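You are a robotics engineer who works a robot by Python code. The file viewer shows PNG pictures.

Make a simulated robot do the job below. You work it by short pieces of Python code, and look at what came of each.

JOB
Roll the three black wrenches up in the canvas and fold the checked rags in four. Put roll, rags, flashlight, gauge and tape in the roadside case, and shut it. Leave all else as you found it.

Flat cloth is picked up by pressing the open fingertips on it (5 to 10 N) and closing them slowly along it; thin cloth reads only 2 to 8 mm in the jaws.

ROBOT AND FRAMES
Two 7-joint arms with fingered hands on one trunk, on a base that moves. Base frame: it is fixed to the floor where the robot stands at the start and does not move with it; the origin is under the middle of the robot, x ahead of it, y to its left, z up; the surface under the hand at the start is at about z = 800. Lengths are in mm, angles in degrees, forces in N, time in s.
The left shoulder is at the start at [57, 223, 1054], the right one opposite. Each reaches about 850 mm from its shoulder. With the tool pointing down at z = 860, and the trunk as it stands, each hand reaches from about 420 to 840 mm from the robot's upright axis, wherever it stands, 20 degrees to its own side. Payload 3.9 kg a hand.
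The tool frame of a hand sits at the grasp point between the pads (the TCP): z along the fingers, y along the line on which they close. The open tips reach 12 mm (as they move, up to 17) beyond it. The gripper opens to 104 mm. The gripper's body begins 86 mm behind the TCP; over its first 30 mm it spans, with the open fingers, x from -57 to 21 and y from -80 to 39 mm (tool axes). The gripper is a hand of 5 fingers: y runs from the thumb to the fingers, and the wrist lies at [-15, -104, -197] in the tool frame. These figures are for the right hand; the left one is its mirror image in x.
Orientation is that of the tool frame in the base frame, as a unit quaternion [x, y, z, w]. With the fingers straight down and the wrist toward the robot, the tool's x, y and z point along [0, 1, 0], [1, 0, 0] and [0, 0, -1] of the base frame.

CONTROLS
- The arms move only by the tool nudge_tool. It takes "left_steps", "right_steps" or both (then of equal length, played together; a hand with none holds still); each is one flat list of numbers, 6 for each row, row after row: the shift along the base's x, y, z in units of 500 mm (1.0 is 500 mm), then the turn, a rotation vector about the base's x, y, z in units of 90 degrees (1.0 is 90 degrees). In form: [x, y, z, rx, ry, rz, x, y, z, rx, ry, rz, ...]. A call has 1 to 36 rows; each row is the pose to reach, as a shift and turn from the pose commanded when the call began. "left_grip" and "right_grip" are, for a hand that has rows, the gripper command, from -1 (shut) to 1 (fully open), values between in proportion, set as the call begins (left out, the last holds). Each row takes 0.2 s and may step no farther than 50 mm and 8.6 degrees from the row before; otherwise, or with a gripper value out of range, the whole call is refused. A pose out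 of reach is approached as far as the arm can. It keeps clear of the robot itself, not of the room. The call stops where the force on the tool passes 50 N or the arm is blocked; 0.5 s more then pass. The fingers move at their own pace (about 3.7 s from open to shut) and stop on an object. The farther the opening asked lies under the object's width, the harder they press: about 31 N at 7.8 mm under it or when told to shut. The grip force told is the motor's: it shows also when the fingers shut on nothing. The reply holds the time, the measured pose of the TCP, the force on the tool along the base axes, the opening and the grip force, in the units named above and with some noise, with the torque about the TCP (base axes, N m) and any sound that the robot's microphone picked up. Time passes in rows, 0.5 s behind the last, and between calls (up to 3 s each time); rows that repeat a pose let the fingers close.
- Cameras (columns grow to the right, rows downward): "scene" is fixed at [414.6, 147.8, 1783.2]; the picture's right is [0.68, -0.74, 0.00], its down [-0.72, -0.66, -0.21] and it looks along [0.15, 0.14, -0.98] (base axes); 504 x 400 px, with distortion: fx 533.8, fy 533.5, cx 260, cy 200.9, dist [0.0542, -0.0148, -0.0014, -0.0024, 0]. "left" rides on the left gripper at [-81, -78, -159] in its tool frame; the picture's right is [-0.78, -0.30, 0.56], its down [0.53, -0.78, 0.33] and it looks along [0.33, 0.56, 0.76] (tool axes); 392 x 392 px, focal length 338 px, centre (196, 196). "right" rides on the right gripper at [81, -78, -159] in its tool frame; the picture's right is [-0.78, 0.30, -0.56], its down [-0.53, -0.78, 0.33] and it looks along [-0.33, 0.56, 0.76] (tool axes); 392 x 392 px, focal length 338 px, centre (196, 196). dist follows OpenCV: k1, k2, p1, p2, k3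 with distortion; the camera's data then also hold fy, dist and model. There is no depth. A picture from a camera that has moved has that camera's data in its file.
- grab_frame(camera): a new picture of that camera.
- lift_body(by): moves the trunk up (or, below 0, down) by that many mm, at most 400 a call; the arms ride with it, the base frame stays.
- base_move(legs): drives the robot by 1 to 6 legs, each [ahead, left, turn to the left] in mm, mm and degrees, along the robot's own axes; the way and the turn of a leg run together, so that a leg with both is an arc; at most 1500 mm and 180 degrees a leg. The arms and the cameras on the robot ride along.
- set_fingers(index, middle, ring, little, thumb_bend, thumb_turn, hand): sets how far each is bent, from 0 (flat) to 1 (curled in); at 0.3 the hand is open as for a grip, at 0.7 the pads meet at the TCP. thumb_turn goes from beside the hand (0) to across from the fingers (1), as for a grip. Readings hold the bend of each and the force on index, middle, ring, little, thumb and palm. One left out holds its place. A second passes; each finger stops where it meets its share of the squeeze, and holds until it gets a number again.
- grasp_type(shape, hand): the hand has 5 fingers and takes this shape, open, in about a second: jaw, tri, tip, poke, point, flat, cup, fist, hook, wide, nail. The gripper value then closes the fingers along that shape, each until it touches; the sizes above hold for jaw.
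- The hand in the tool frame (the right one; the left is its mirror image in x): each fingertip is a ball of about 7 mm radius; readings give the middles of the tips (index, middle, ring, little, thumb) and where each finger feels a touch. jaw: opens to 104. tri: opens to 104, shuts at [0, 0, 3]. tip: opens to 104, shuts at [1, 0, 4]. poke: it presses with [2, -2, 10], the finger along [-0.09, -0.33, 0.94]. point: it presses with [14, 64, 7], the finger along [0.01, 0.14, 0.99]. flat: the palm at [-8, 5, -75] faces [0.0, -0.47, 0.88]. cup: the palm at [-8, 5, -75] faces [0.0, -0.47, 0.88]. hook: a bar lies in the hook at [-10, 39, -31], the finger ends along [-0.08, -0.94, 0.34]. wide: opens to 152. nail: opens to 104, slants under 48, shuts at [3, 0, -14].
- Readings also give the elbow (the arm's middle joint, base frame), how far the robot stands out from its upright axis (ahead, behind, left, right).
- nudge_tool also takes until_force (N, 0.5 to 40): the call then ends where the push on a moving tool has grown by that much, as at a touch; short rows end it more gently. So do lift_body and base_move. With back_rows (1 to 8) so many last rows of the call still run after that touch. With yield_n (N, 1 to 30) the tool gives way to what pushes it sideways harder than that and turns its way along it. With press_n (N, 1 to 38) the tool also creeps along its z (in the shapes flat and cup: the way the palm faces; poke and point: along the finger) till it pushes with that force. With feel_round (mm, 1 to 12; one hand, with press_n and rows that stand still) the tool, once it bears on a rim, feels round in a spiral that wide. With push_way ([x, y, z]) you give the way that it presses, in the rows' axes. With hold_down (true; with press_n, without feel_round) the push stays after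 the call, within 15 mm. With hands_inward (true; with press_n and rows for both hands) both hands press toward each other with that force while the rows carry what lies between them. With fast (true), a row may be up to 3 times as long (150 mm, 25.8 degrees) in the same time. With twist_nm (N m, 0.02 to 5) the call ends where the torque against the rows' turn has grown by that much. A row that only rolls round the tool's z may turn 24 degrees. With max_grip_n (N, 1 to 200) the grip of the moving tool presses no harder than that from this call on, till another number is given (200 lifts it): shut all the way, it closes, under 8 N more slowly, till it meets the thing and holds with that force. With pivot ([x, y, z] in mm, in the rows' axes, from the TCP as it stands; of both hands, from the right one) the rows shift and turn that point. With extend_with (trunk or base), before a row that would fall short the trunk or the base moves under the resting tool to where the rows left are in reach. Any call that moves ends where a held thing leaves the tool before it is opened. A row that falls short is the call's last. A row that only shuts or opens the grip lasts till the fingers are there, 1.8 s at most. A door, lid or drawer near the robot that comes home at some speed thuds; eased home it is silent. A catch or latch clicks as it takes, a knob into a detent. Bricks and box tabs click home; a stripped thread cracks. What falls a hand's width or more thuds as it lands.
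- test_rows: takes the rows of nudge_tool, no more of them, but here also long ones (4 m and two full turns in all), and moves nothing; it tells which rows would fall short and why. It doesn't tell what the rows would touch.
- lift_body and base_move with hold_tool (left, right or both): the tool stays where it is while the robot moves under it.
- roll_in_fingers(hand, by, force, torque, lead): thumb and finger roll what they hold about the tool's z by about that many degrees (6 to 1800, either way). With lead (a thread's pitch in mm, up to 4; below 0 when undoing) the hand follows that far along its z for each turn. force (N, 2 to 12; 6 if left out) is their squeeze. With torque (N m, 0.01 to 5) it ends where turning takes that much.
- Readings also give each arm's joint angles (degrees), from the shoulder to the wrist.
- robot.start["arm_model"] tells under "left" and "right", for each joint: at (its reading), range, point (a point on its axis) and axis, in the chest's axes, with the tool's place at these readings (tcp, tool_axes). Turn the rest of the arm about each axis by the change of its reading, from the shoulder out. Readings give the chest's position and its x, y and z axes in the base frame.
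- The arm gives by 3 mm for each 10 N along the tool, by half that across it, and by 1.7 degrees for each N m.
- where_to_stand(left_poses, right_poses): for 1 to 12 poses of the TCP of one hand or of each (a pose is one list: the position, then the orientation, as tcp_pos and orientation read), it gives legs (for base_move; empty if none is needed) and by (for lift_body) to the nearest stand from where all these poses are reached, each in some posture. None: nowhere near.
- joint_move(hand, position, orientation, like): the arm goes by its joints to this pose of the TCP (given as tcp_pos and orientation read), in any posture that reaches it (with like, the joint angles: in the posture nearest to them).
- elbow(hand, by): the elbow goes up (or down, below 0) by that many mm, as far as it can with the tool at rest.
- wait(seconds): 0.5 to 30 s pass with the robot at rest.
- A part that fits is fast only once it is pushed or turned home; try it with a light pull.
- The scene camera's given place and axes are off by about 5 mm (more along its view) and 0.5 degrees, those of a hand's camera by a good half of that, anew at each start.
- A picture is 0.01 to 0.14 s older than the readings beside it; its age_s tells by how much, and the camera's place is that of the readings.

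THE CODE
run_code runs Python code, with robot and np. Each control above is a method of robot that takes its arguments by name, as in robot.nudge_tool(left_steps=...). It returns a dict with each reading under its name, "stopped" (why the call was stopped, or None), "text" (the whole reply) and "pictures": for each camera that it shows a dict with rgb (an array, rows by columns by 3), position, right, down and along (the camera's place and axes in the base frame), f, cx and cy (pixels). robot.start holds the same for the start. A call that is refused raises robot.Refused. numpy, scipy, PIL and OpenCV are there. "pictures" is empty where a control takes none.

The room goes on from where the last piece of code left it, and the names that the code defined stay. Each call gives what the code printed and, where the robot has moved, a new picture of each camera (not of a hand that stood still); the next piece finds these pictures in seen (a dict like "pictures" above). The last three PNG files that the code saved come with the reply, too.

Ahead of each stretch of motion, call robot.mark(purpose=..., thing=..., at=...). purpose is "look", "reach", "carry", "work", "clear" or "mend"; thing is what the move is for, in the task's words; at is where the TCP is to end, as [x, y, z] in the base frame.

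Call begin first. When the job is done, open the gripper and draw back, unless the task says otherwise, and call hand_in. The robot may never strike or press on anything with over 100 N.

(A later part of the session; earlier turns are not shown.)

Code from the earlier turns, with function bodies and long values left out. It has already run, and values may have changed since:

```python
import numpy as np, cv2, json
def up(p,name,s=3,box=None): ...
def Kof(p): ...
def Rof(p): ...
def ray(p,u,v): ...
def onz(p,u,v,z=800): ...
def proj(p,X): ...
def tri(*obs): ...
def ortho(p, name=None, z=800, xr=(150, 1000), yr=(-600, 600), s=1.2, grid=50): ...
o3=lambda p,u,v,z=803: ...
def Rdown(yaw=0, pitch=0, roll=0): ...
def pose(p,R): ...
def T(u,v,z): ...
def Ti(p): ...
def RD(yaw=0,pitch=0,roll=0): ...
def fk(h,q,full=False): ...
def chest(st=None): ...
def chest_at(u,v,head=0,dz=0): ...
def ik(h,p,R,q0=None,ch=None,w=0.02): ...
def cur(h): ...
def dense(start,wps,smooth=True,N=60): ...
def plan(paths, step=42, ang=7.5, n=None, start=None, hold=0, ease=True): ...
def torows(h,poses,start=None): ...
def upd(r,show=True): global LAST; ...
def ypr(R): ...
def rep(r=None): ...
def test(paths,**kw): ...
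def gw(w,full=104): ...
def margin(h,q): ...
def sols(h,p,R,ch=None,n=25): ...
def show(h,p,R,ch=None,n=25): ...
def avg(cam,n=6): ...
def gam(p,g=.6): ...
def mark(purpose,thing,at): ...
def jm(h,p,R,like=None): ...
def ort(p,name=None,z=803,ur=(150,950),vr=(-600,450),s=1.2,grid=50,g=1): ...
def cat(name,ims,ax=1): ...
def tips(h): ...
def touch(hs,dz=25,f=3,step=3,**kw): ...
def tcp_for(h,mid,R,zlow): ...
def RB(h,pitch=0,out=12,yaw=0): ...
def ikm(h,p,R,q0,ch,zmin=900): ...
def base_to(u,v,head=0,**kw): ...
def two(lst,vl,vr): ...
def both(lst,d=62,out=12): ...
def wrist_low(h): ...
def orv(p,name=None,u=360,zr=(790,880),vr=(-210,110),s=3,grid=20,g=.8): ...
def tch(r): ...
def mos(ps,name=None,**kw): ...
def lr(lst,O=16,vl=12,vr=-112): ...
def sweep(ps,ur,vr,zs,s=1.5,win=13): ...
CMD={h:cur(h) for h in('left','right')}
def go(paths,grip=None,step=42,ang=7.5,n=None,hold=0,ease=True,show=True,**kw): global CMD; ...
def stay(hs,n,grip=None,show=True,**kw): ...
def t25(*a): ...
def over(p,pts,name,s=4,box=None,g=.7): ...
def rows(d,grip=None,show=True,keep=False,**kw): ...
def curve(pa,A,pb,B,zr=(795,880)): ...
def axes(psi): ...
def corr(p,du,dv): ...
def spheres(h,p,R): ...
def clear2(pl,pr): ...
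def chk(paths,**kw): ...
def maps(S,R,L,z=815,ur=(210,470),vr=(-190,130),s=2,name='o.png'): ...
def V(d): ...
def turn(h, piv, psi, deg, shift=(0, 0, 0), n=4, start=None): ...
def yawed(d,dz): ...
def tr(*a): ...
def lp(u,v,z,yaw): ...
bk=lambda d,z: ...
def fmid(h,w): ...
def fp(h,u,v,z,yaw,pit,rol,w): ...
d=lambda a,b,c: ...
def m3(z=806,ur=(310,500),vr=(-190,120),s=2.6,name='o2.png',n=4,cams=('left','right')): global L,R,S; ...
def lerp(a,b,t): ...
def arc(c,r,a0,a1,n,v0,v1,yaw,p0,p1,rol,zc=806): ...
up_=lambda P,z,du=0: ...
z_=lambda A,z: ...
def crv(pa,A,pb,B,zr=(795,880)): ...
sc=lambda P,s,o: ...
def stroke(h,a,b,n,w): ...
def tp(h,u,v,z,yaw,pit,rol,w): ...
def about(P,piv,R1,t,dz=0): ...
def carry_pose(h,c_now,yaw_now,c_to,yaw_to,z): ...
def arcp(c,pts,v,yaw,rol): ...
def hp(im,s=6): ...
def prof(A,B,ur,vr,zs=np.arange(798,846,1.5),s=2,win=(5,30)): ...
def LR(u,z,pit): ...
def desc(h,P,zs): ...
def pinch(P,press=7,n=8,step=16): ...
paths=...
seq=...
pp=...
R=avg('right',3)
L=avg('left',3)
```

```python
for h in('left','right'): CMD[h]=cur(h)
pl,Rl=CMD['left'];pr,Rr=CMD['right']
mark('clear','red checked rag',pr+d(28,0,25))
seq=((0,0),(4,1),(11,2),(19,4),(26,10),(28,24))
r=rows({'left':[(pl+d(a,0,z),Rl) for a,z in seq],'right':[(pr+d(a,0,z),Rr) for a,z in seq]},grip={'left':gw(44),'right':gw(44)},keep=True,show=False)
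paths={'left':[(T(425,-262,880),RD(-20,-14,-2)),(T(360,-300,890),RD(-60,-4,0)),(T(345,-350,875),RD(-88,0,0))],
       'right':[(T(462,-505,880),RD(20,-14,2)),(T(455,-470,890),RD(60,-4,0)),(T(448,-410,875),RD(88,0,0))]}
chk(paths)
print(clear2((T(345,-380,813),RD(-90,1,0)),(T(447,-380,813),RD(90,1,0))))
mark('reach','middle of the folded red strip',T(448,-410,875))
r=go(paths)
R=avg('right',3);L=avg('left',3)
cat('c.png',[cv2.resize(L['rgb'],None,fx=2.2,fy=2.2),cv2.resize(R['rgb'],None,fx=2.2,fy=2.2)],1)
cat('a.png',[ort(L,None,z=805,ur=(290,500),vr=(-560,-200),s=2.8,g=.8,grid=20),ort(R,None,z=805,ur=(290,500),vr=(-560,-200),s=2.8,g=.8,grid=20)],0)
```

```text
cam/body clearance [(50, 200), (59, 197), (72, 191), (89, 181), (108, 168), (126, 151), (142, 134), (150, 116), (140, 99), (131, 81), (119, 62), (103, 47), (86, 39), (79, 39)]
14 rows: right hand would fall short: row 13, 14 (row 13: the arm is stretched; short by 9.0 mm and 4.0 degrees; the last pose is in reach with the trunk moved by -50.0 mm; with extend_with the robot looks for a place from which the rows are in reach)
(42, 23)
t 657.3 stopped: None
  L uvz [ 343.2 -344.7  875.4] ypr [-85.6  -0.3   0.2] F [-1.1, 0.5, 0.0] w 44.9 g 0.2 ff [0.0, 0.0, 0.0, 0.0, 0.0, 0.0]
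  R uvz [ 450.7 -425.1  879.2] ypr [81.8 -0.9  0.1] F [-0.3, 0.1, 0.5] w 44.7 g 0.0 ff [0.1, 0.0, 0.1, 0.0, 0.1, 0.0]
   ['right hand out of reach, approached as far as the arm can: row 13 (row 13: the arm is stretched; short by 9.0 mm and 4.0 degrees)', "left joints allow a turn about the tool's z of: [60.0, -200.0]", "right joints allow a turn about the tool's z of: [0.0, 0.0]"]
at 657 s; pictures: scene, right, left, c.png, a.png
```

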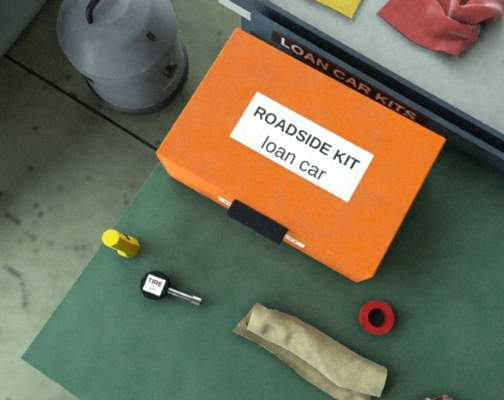

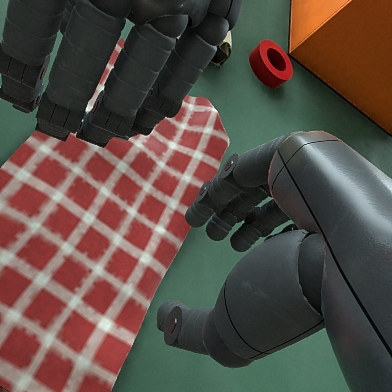

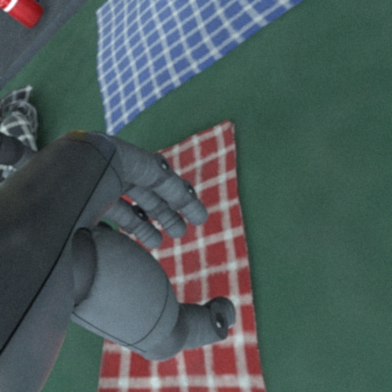

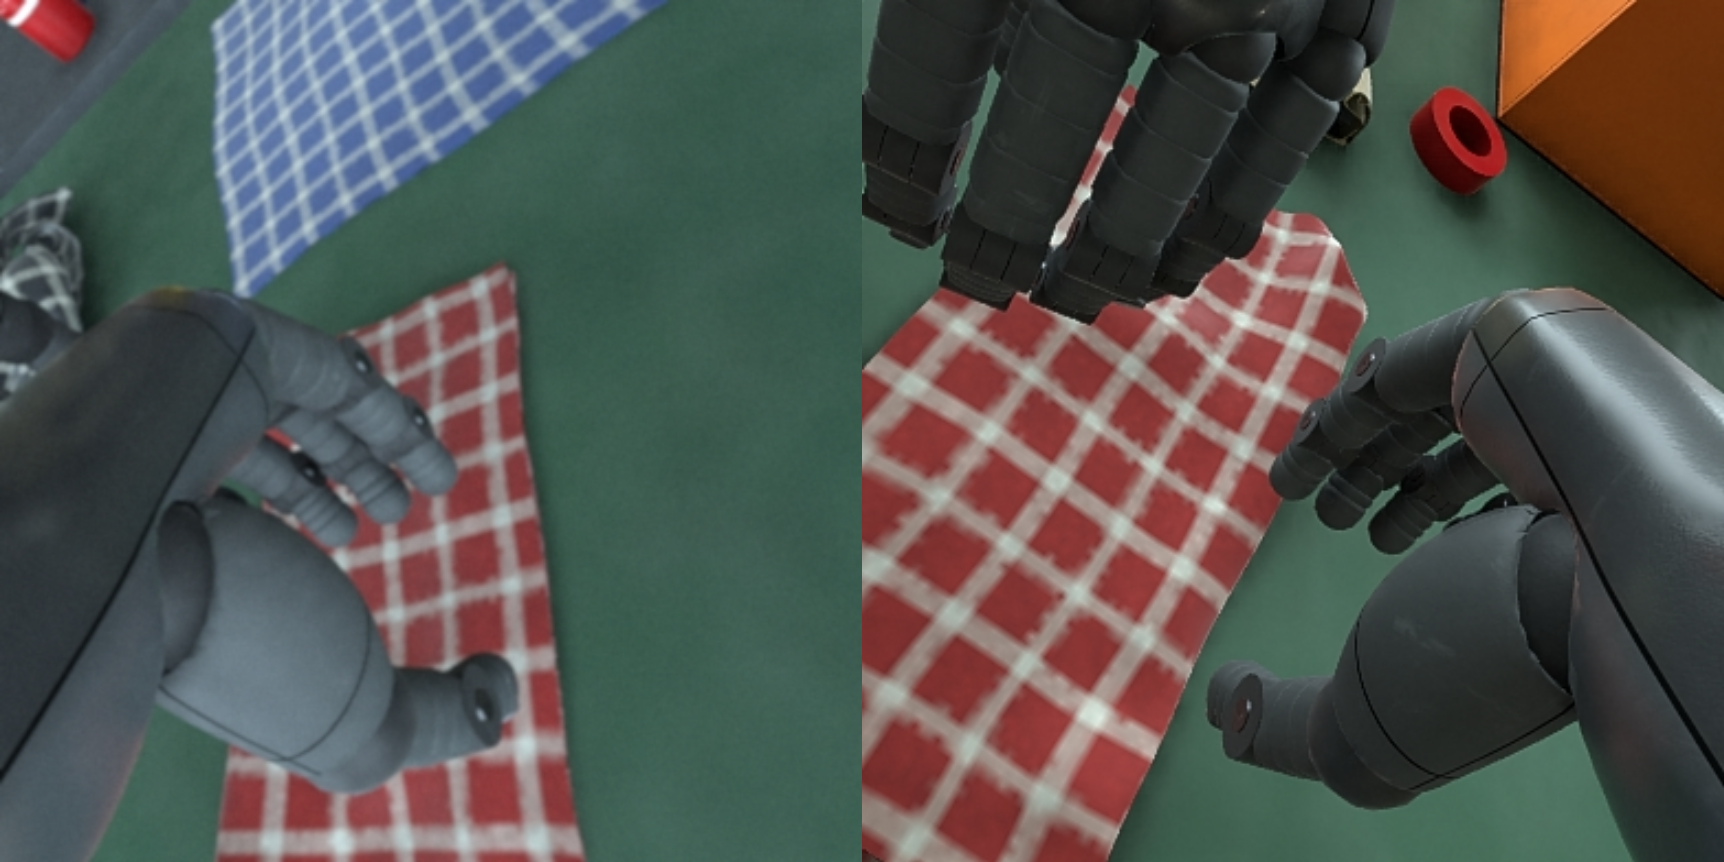

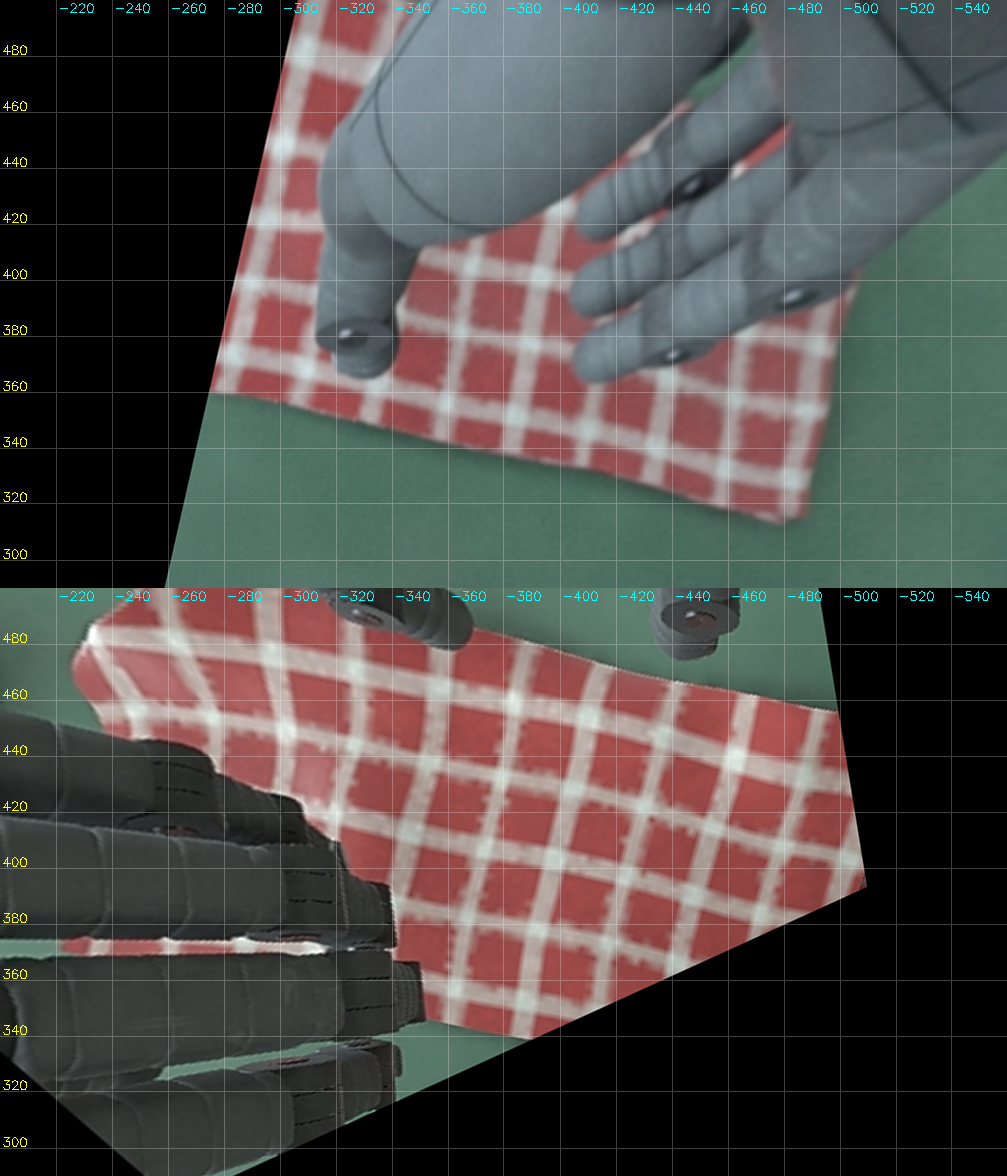

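```python
up(gam(R,.7),'r.png',7,(110,20,250,200))
mark('reach','middle of the folded red strip',cur('right')[0])
r=base_to(-120,-380,0,hold_tool='both')
for h in('left','right'): CMD[h]=cur(h)
PL=(T(362,-358,813.5),RD(-100,.7,0));PR=(T(461,-374.5,813.5),RD(80,.7,0))
print(clear2(PL,PR))
paths={'left':[(PL[0]+d(-4,3,25),RD(-98,.5,0)),PL],'right':[(PR[0]+d(2,-8,25),PR[1]),PR]}
chk(paths)
```

```text
t 658.5 stopped: None
  L uvz [ 343.  -344.2  874.9] ypr [-85.5  -0.3   0.2] F [-0.8, 0.2, 0.0] w 44.9 g 0.0 ff [0.0, 0.0, 0.1, 0.0, 0.0, 0.1]
  R uvz [ 451.9 -425.4  879.4] ypr [81.9 -1.   0.2] F [0.0, -0.1, 0.2] w 44.7 g 0.1 ff [0.0, 0.0, 0.0, 0.1, 0.0, 0.0]
   ['cut short: leg 1']
base [-229.8 -377.6] 0.2
(42, 21)
cam/body clearance [(66, 44), (50, 35), (42, 21)]
3 rows: right hand would fall short: row 1, 2, 3 (row 1: the arm is stretched; short by 20.0 mm and 1.0 degrees; the last pose is in reach with the trunk moved by -150.0 mm; with extend_with the robot looks for a place from which the rows are in reach)
at 659 s; pictures: scene, r.png
```

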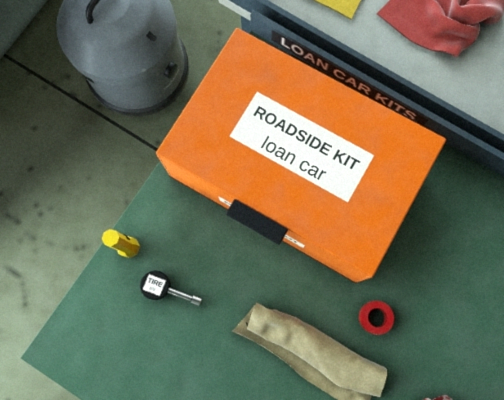

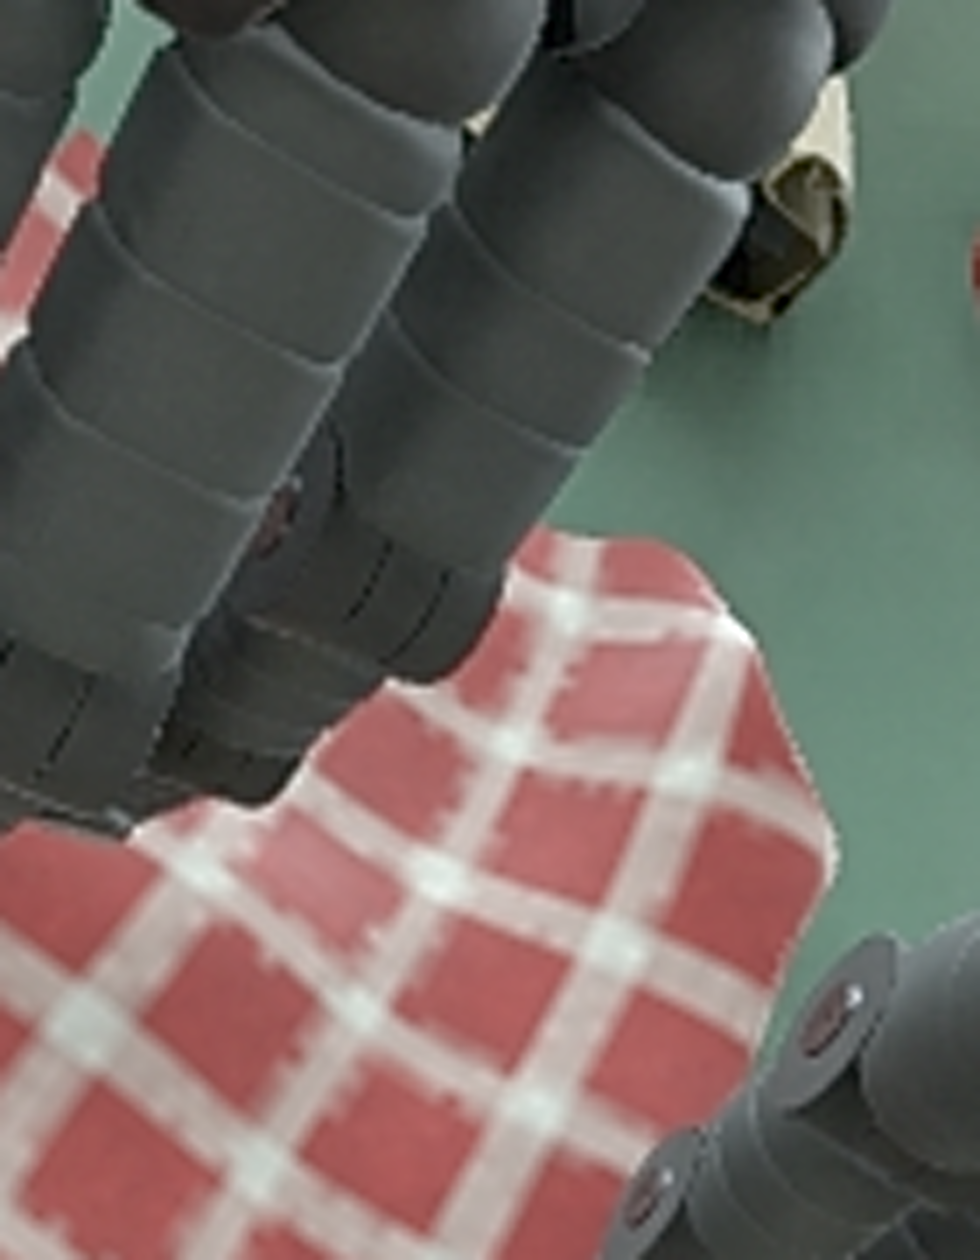

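```python
print(LAST['text'][:300])
mark('reach','middle of the folded red strip',PR[0])
r=base_to(-130,-380,0)
for h in('left','right'): CMD[h]=cur(h)
paths={'left':[(PL[0]+d(25,10,50),RD(-94,.5,0)),(PL[0]+d(0,0,22),PL[1])],'right':[(PR[0]+d(30,-28,52),PR[1]),(PR[0]+d(0,0,22),PR[1])]}
chk(paths)
r=go(paths,step=30)
R=avg('right',3);L=avg('left',3)
cat('c.png',[cv2.resize(L['rgb'],None,fx=2.2,fy=2.2),cv2.resize(R['rgb'],None,fx=2.2,fy=2.2)],1)
cat('a.png',[ort(L,None,z=803,ur=(290,520),vr=(-560,-200),s=2.8,g=.8,grid=20),ort(R,None,z=803,ur=(290,520),vr=(-560,-200),s=2.8,g=.8,grid=20)],0)
```

```text
time: 658.5
left_tcp_pos: [399.0, -277.3, 874.9]
left_orientation: [0.992, 0.129, 0.001, -0.003]
left_ft_force: [-0.8, 0.2, 0.0]
left_wrist_torque: [-0.03, -0.1, 0.06]
left_width: 44.9
left_gripper_force: 0.0
left_shape: jaw
left_bend: [0.53, 0.53, 0.53, 0.53, 0.52, 1.0]
left_finger forces: [0.0, 0.
t 660.4 stopped: None
  L uvz [ 443.  -348.9  875.2] ypr [-85.8  -0.3   0.2] F [-0.9, 0.3, 0.5] w 44.9 g 0.1 ff [0.0, 0.0, 0.1, 0.0, 0.0, 0.0]
  R uvz [ 552.  -430.3  879.6] ypr [81.6 -1.   0.2] F [-0.1, -0.1, 0.5] w 44.7 g 0.1 ff [0.1, 0.0, 0.1, 0.0, 0.0, 0.1]
base [-131.2 -382. ] 0.0
cam/body clearance [(79, 48), (61, 39), (42, 21)]
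3 rows: every row is in reach
t 662.3 stopped: None
  L uvz [ 362.2 -358.3  835.8] ypr [-100.     0.7   -0.1] F [-1.0, 0.5, 0.2] w 44.9 g 0.1 ff [0.1, 0.1, 0.0, 0.0, 0.1, 0.0]
  R uvz [ 458.3 -375.2  834.9] ypr [80.2  0.6 -0. ] F [0.0, 0.0, 0.3] w 44.5 g 0.0 ff [0.1, 0.1, 0.1, 0.0, 0.0, 0.0]
   ["left joints allow a turn about the tool's z of: [80.0, -200.0]", "right joints allow a turn about the tool's z of: [100.0, -40.0]"]
at 662 s; pictures: scene, right, left, c.png, a.png
```

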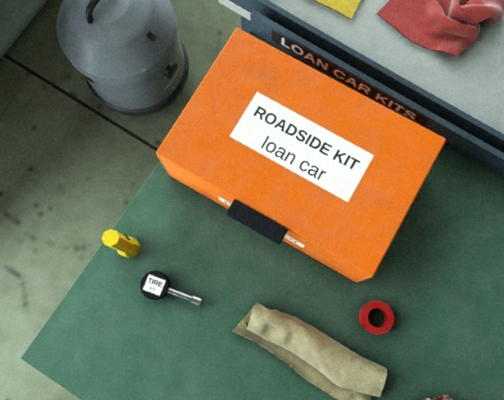

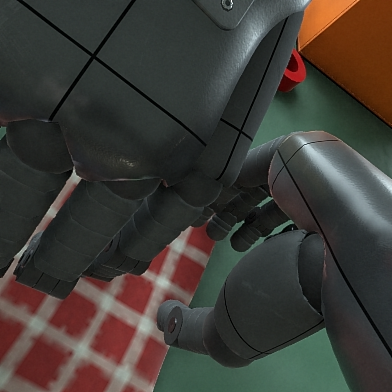

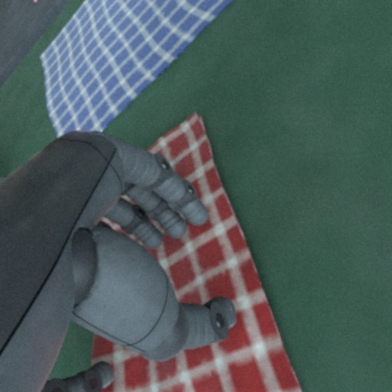

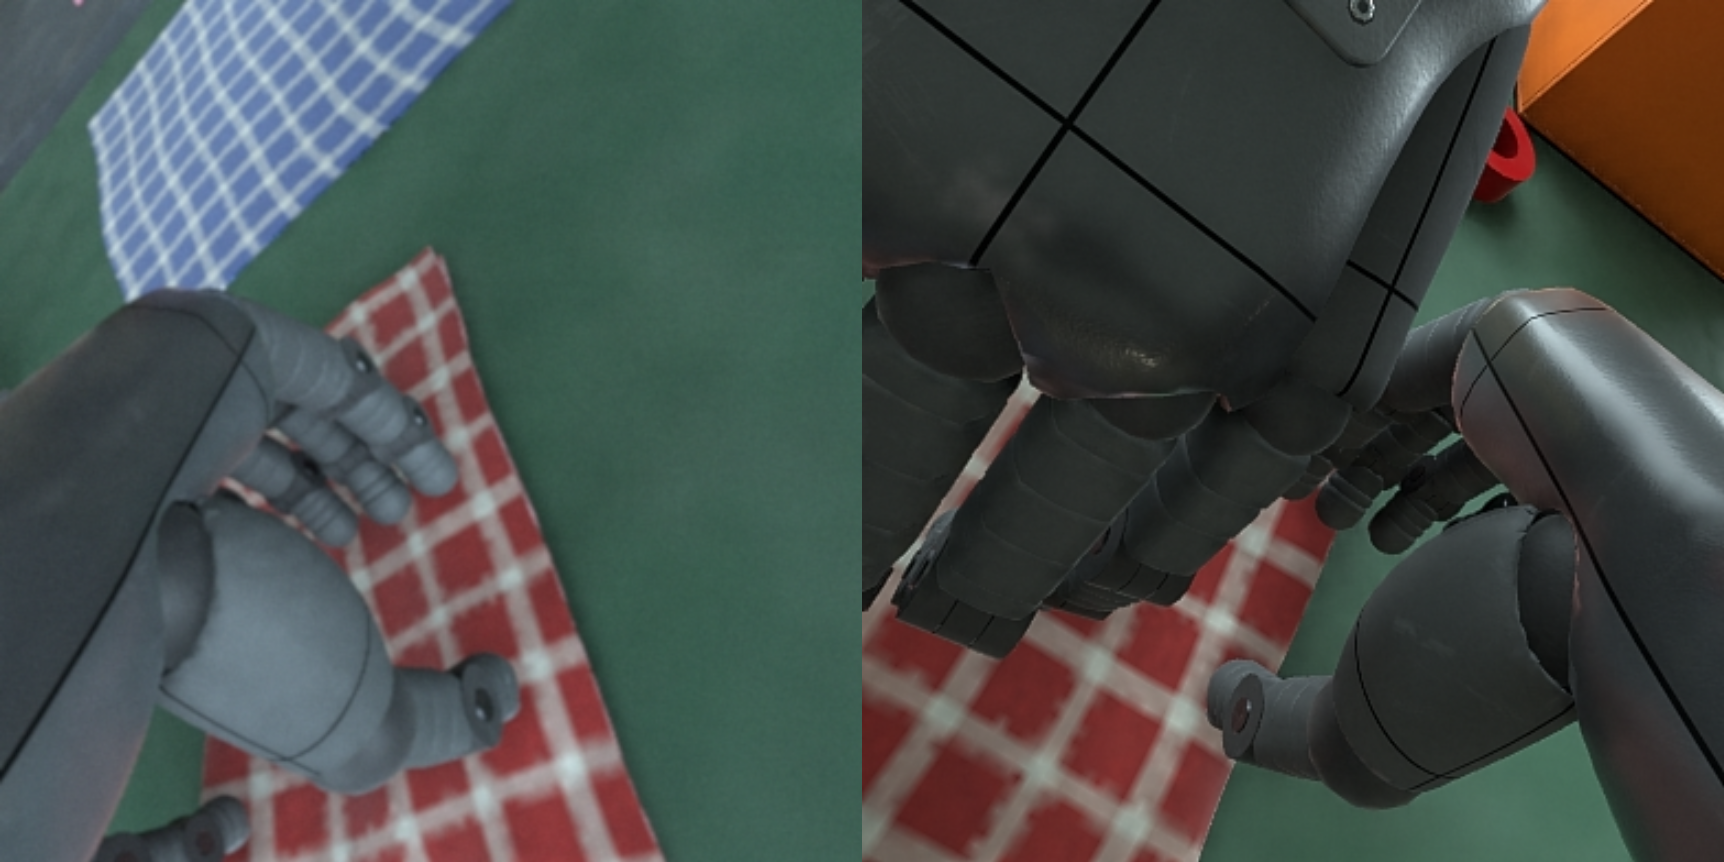

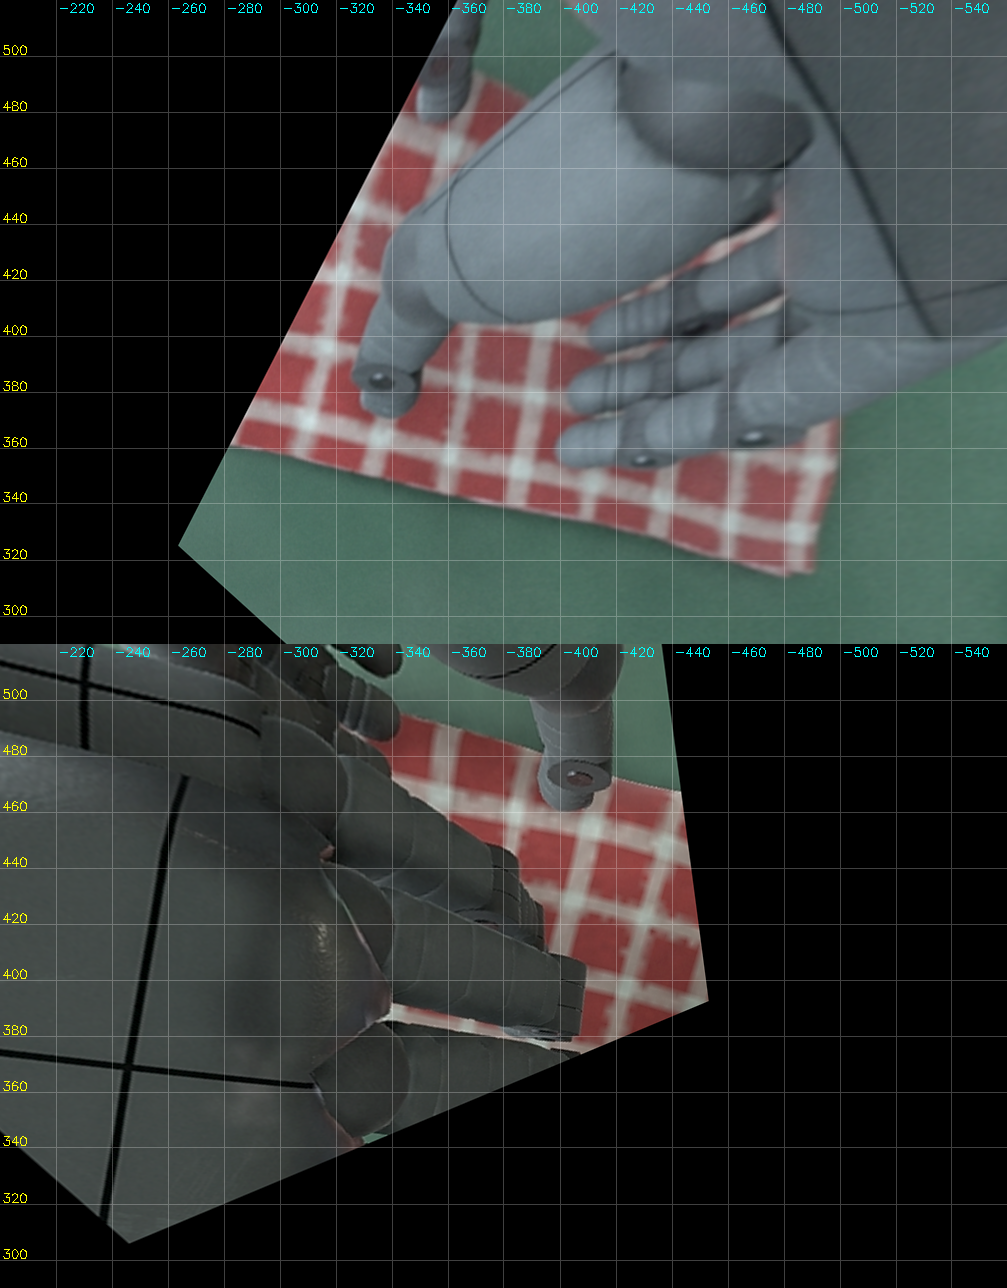

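```python
mark('reach','middle of the folded red strip',PR[0])
r=pinch({'left':PL,'right':PR},step=12)
for h in('left','right'): CMD[h]=cur(h)
def pair(c,v,z,yaw,tilt,sp=101):
    a=np.radians(yaw);e=np.array([np.cos(a),np.sin(a)])*sp/2
    return (T(c-e[0],v-e[1],z),RD(-90+yaw,tilt,0)),(T(c+e[0],v+e[1],z),RD(90+yaw,-tilt,0))
way=[(411.5,-366,835,-9.5,0),(408,-358,895,-5,-2),(402,-325,950,0,-6)]
paths={'left':[pair(*w)[0] for w in way],'right':[pair(*w)[1] for w in way]}
chk(paths,step=24)
mark('work','red checked rag, second fold',paths['right'][-1][0])
r=go(paths,step=24,hold=3)
R=avg('right',3);L=avg('left',3)
cat('c.png',[cv2.resize(L['rgb'],None,fx=2.2,fy=2.2),cv2.resize(R['rgb'],None,fx=2.2,fy=2.2)],1)
```

```text
left [[350.6, -385.4, 810.1], [368.1, -388.8, 810.2], [366.5, -328.9, 810.8]]
right [[461.7, -344.0, 809.8], [478.3, -347.2, 809.1], [456.7, -404.0, 810.2]]
t 668.0 stopped: None
  L uvz [ 362.7 -358.   813.8] ypr [-99.8   0.9   0.5] F [0.0, 0.3, 7.4] w 0.0 g 30.8 ff [0.0, 0.0, 0.1, 0.0, 0.0, 0.0]
  R uvz [ 461.3 -373.3  815.9] ypr [79.7  1.1  0. ] F [-1.9, 0.4, 7.1] w 0.0 g 31.3 ff [0.0, 0.0, 0.0, 0.0, 0.0, 0.1]
   ["left joints allow a turn about the tool's z of: [80.0, -200.0]", "right joints allow a turn about the tool's z of: [100.0, -40.0]"]
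cam/body clearance [(42, 21), (41, 22), (42, 22), (41, 21), (40, 21), (40, 21), (41, 21), (41, 21)]
8 rows: every row is in reach
t 670.5 stopped: None
  L uvz [ 350.6 -324.2  946.9] ypr [-90.3  -6.2  -0.3] F [1.4, 0.3, -0.5] w 0.0 g 30.8 ff [0.1, 0.1, 0.0, 0.1, 0.0, 0.0]
  R uvz [ 452.4 -325.3  945.8] ypr [89.9  5.6 -0.2] F [-2.3, 0.1, 0.2] w 0.0 g 31.6 ff [0.1, 0.1, 0.0, 0.0, 0.0, 0.1]
   ["left joints allow a turn about the tool's z of: [80.0, -190.0]", "right joints allow a turn about the tool's z of: [90.0, -30.0]"]
at 672 s; pictures: scene, right, left, c.png
```

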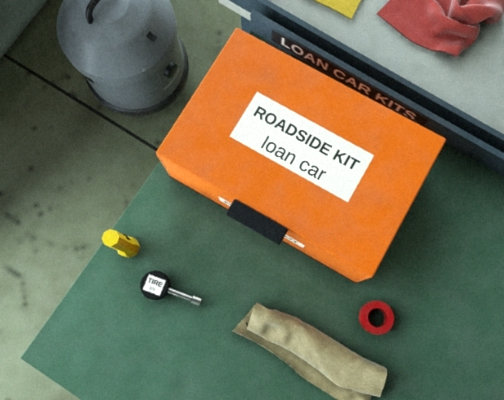

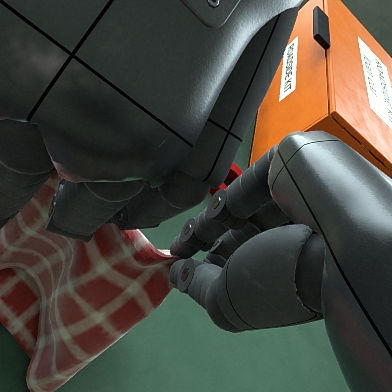

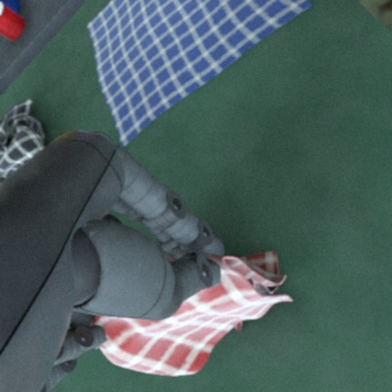

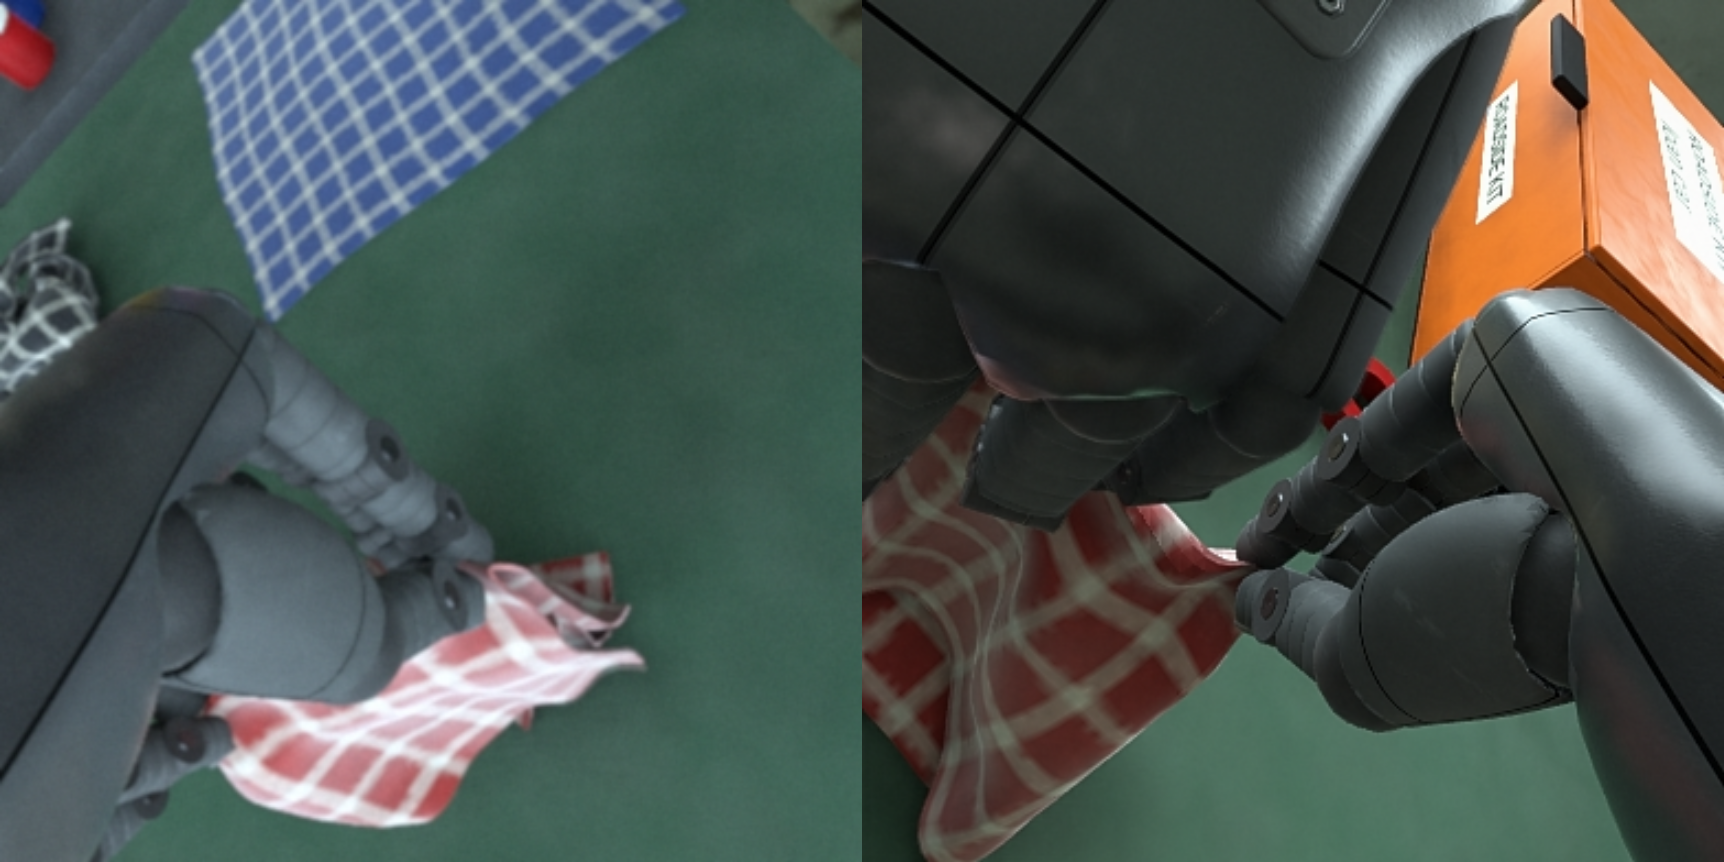

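```python
L=avg('left',12);R=avg('right',8)
up(gam(L,.9),'l.png',7,(160,230,310,380))
up(gam(R,.55),'r.png',5,(0,160,200,392))
print(Ti(L['position']),Ti(R['position']))
for px in((277,251),(279,265),(293,302),(286,277),(274,291),(240,331),(196,374)):
    print(px,[Ti(onz(L,*px,z))[:2].round(0).tolist() for z in(802,825,850,900)])
for px in((35,390),(28,372),(0,330)):
    print(px,[Ti(onz(R,*px,z))[:2].round(0).tolist() for z in(802,825,850,900)])
```

```text
[ 270.3 -264.  1113.8] [ 371.5 -419.4 1095.9]
(277, 251) [[343.0, -344.0], [338.0, -338.0], [332.0, -332.0], [320.0, -319.0]]
(279, 265) [[347.0, -332.0], [342.0, -327.0], [336.0, -322.0], [323.0, -311.0]]
(293, 302) [[352.0, -298.0], [346.0, -296.0], [339.0, -293.0], [326.0, -288.0]]
(286, 277) [[347.0, -320.0], [341.0, -316.0], [335.0, -311.0], [323.0, -302.0]]
(274, 291) [[363.0, -314.0], [356.0, -310.0], [349.0, -306.0], [334.0, -298.0]]
(240, 331) [[410.0, -296.0], [399.0, -294.0], [388.0, -291.0], [366.0, -286.0]]
(196, 374) [[471.0, -279.0], [456.0, -278.0], [440.0, -277.0], [408.0, -274.0]]
(35, 390) [[438.0, -398.0], [433.0, -400.0], [427.0, -402.0], [416.0, -405.0]]
(28, 372) [[428.0, -390.0], [424.0, -392.0], [419.0, -394.0], [409.0, -400.0]]
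(0, 330) [[396.0, -372.0], [394.0, -376.0], [392.0, -380.0], [388.0, -388.0]]
at 672 s; pictures: l.png, r.png
```

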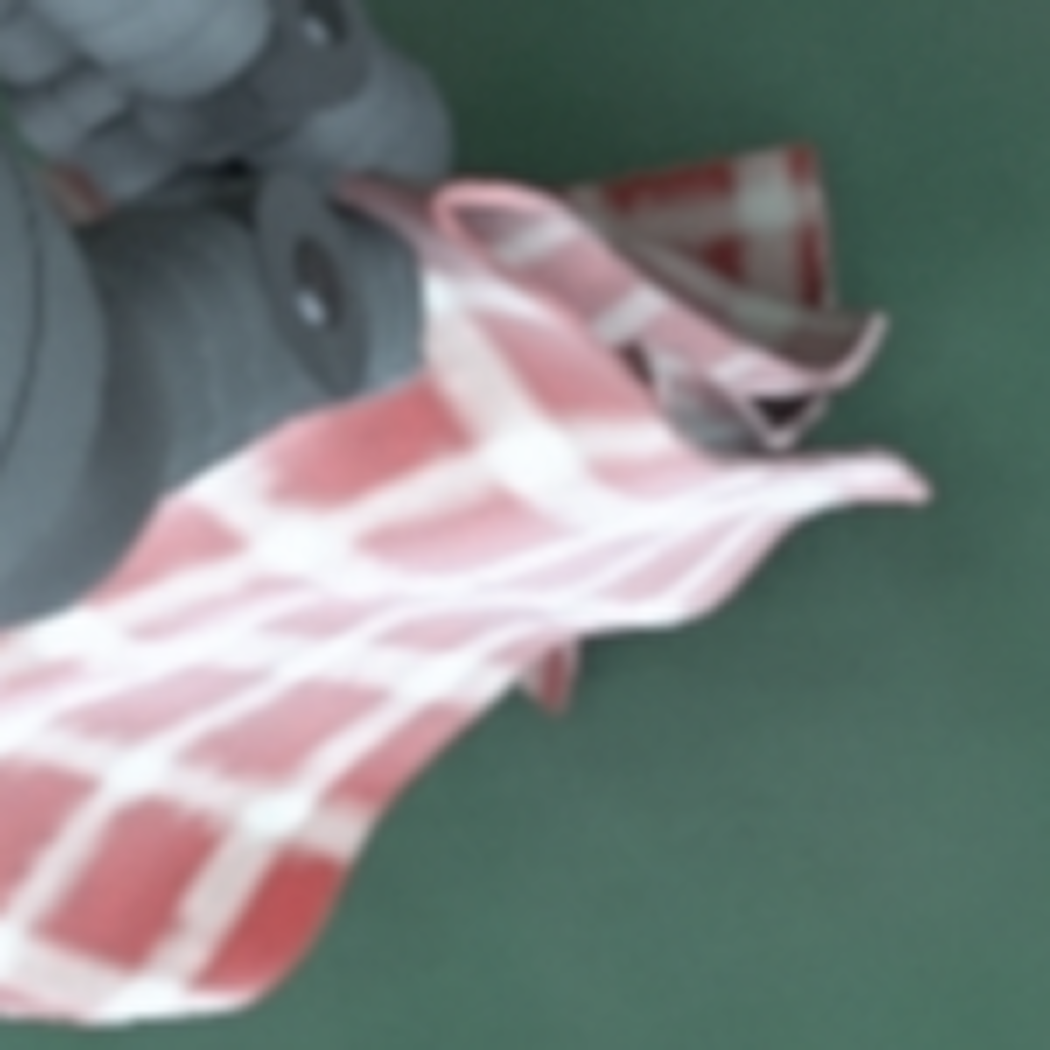

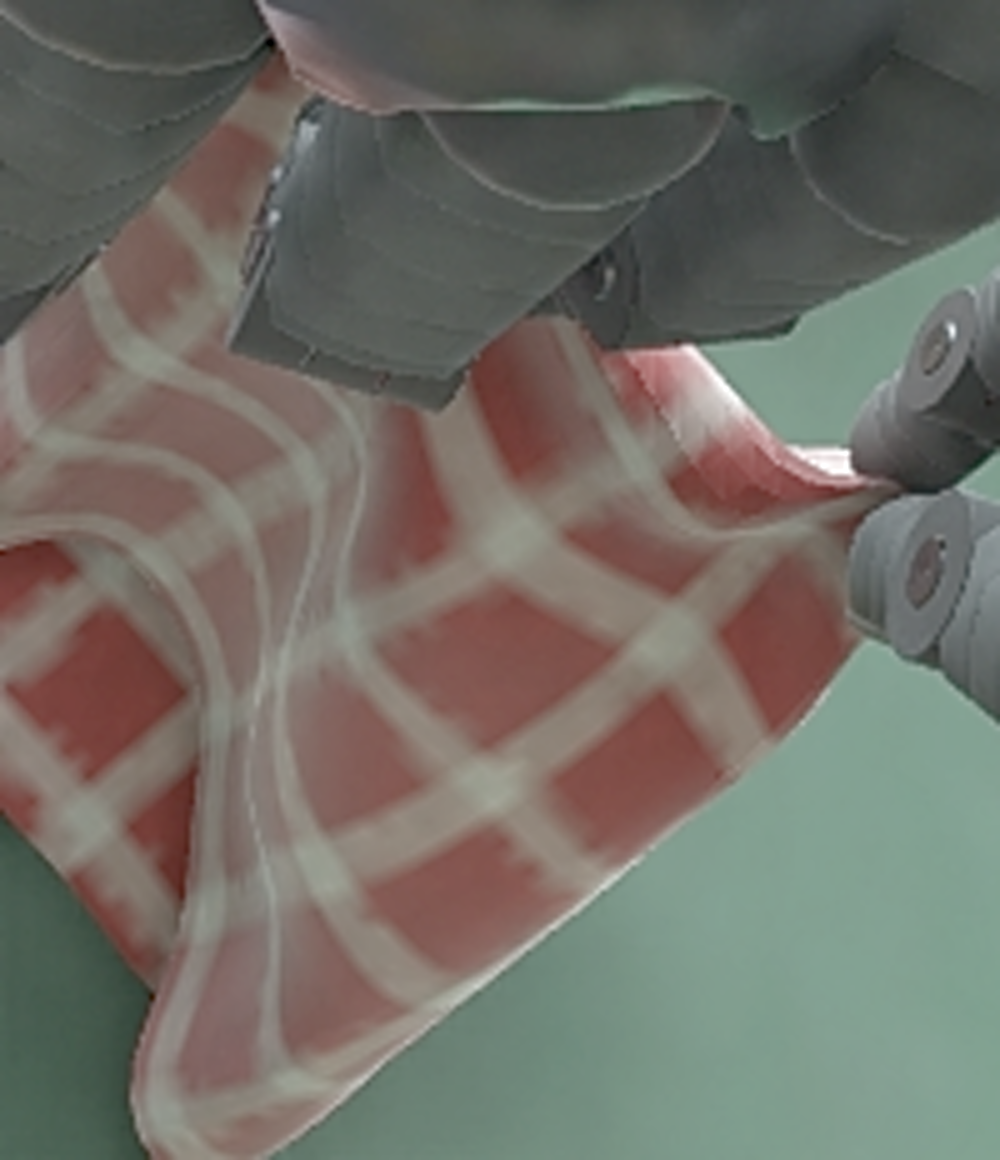

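```python
for h in('left','right'): CMD[h]=cur(h)
way=[(402,-326,925,0,-3,98),(402,-328,870,0,0,98),(402,-332,818,0,0,98)]
paths={'left':[pair(*w)[0] for w in way],'right':[pair(*w)[1] for w in way]}
mark('mend','red checked rag',paths['right'][-1][0])
r=go(paths,step=16)
R=avg('right',3);L=avg('left',3)
cat('c.png',[cv2.resize(L['rgb'],None,fx=2.2,fy=2.2),cv2.resize(R['rgb'],None,fx=2.2,fy=2.2)],1)
```

```text
t 674.2 stopped: None
  L uvz [ 352.9 -332.5  819.3] ypr [-89.9   0.1  -0. ] F [-0.2, 1.2, 3.8] w 0.0 g 30.9 ff [0.1, 0.1, 0.0, 0.1, 0.0, 0.1]
  R uvz [ 451.1 -331.5  821.4] ypr [90.1  0.2  0.2] F [-1.5, -0.1, 8.8] w 0.0 g 31.0 ff [0.0, 0.0, 0.1, 0.0, 0.0, 0.0]
   ["left joints allow a turn about the tool's z of: [80.0, -190.0]", "right joints allow a turn about the tool's z of: [90.0, -30.0]"]
at 674 s; pictures: scene, right, left, c.png
```

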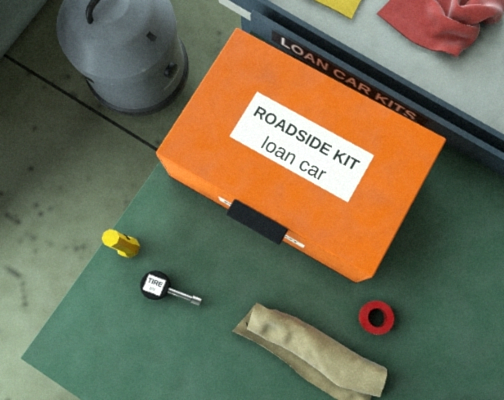

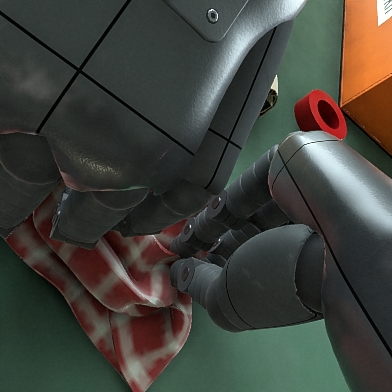

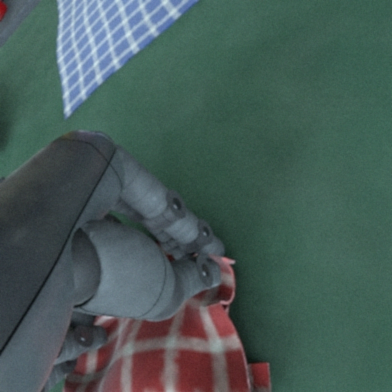

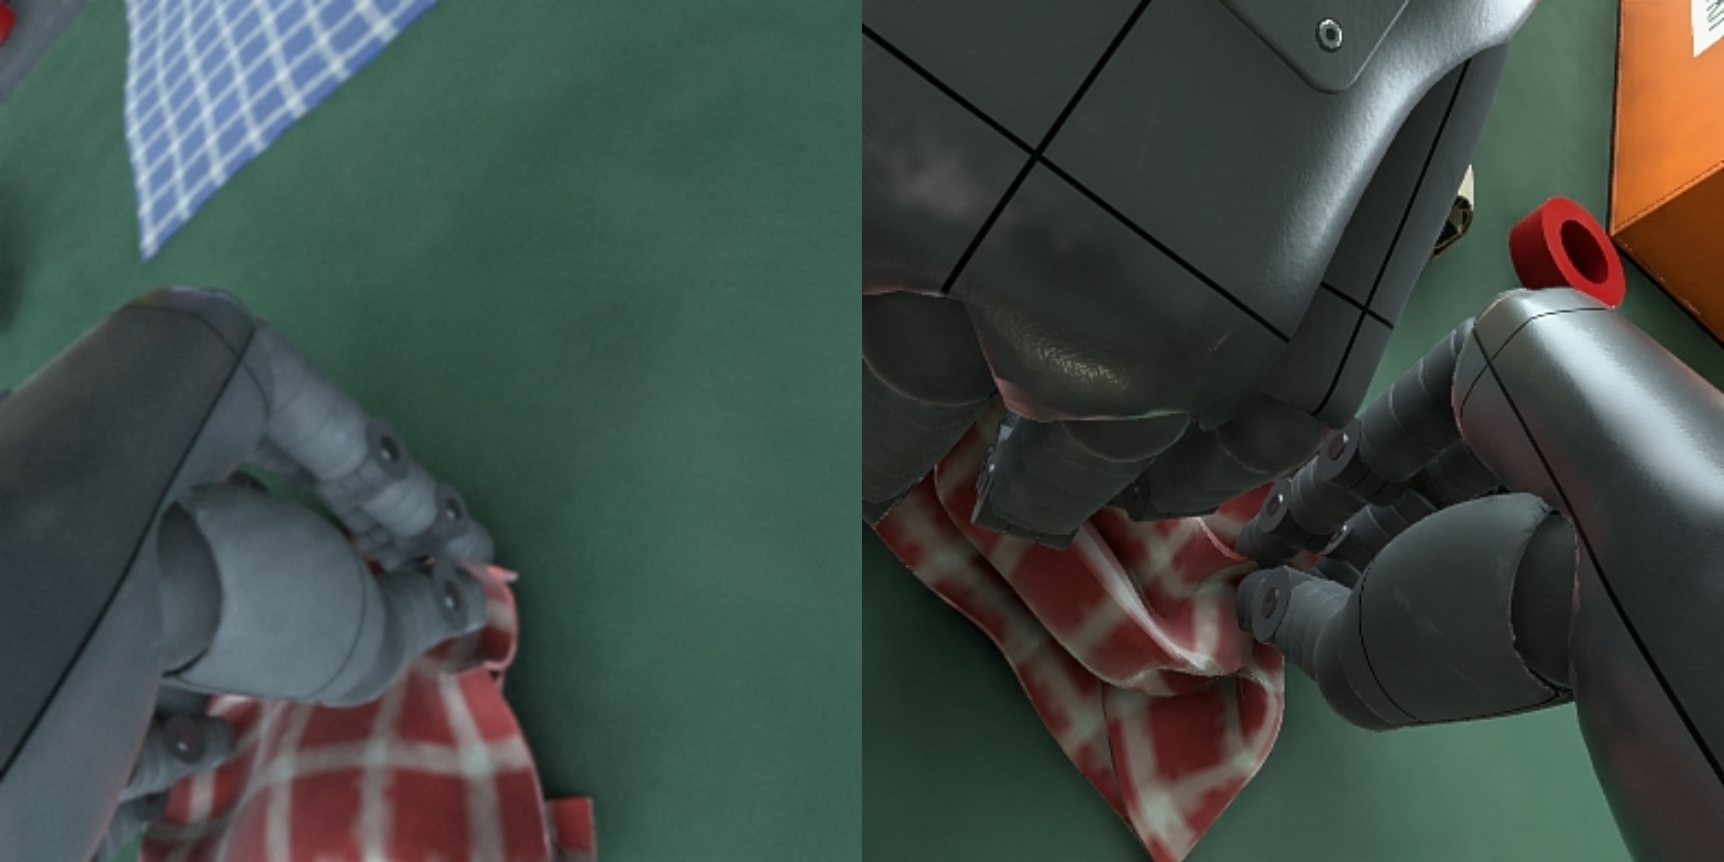

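```python
for h in('left','right'): CMD[h]=cur(h)
pl,Rl=CMD['left'];pr,Rr=CMD['right']
mark('mend','red checked rag',T(420,-440,890))
seq=(0,0,1,3,10,25)
r=rows({'left':[(pl+d(0,0,z),Rl) for z in seq],'right':[(pr+d(0,0,z),Rr) for z in seq]},grip={'left':gw(50),'right':gw(50)},keep=True,show=False)
paths={'left':[(T(352,-315,880),RD(-85,0,0)),(T(370,-250,900),RD(-45,-2,-2)),(T(400,-205,900),RD(0,-3,-4))],
       'right':[(T(451,-350,880),RD(85,0,0)),(T(430,-415,900),RD(45,-2,2)),(T(400,-440,900),RD(0,-3,4))]}
chk(paths)
r=go(paths)
R=avg('right',4);L=avg('left',4)
cat('c.png',[cv2.resize(L['rgb'],None,fx=2.2,fy=2.2),cv2.resize(R['rgb'],None,fx=2.2,fy=2.2)],1)
cat('a.png',[ort(L,None,z=808,ur=(310,520),vr=(-480,-180),s=3.2,g=.8,grid=20),ort(R,None,z=808,ur=(310,520),vr=(-480,-180),s=3.2,g=.8,grid=20)],0)
```

```text
cam/body clearance [(51, 27), (67, 28), (84, 29), (100, 36), (116, 51), (128, 70), (121, 90), (109, 110), (97, 131), (85, 150), (73, 169), (60, 187), (49, 198), (44, 197)]
14 rows: every row is in reach
t 681.9 stopped: None
  L uvz [ 399.9 -205.   900.2] ypr [ 0.1 -3.  -3.8] F [-0.9, 0.2, -0.1] w 50.0 g 0.1 ff [0.1, 0.0, 0.0, 0.0, 0.0, 0.0]
  R uvz [ 399.8 -440.   900.3] ypr [-0.1 -3.   3.9] F [0.1, 0.0, 0.3] w 48.1 g 0.1 ff [0.0, 0.1, 0.0, 0.0, 0.0, 0.0]
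   ["left joints allow a turn about the tool's z of: [200.0, -140.0]", "right joints allow a turn about the tool's z of: [140.0, -200.0]"]
at 682 s; pictures: scene, right, left, c.png, a.png
```

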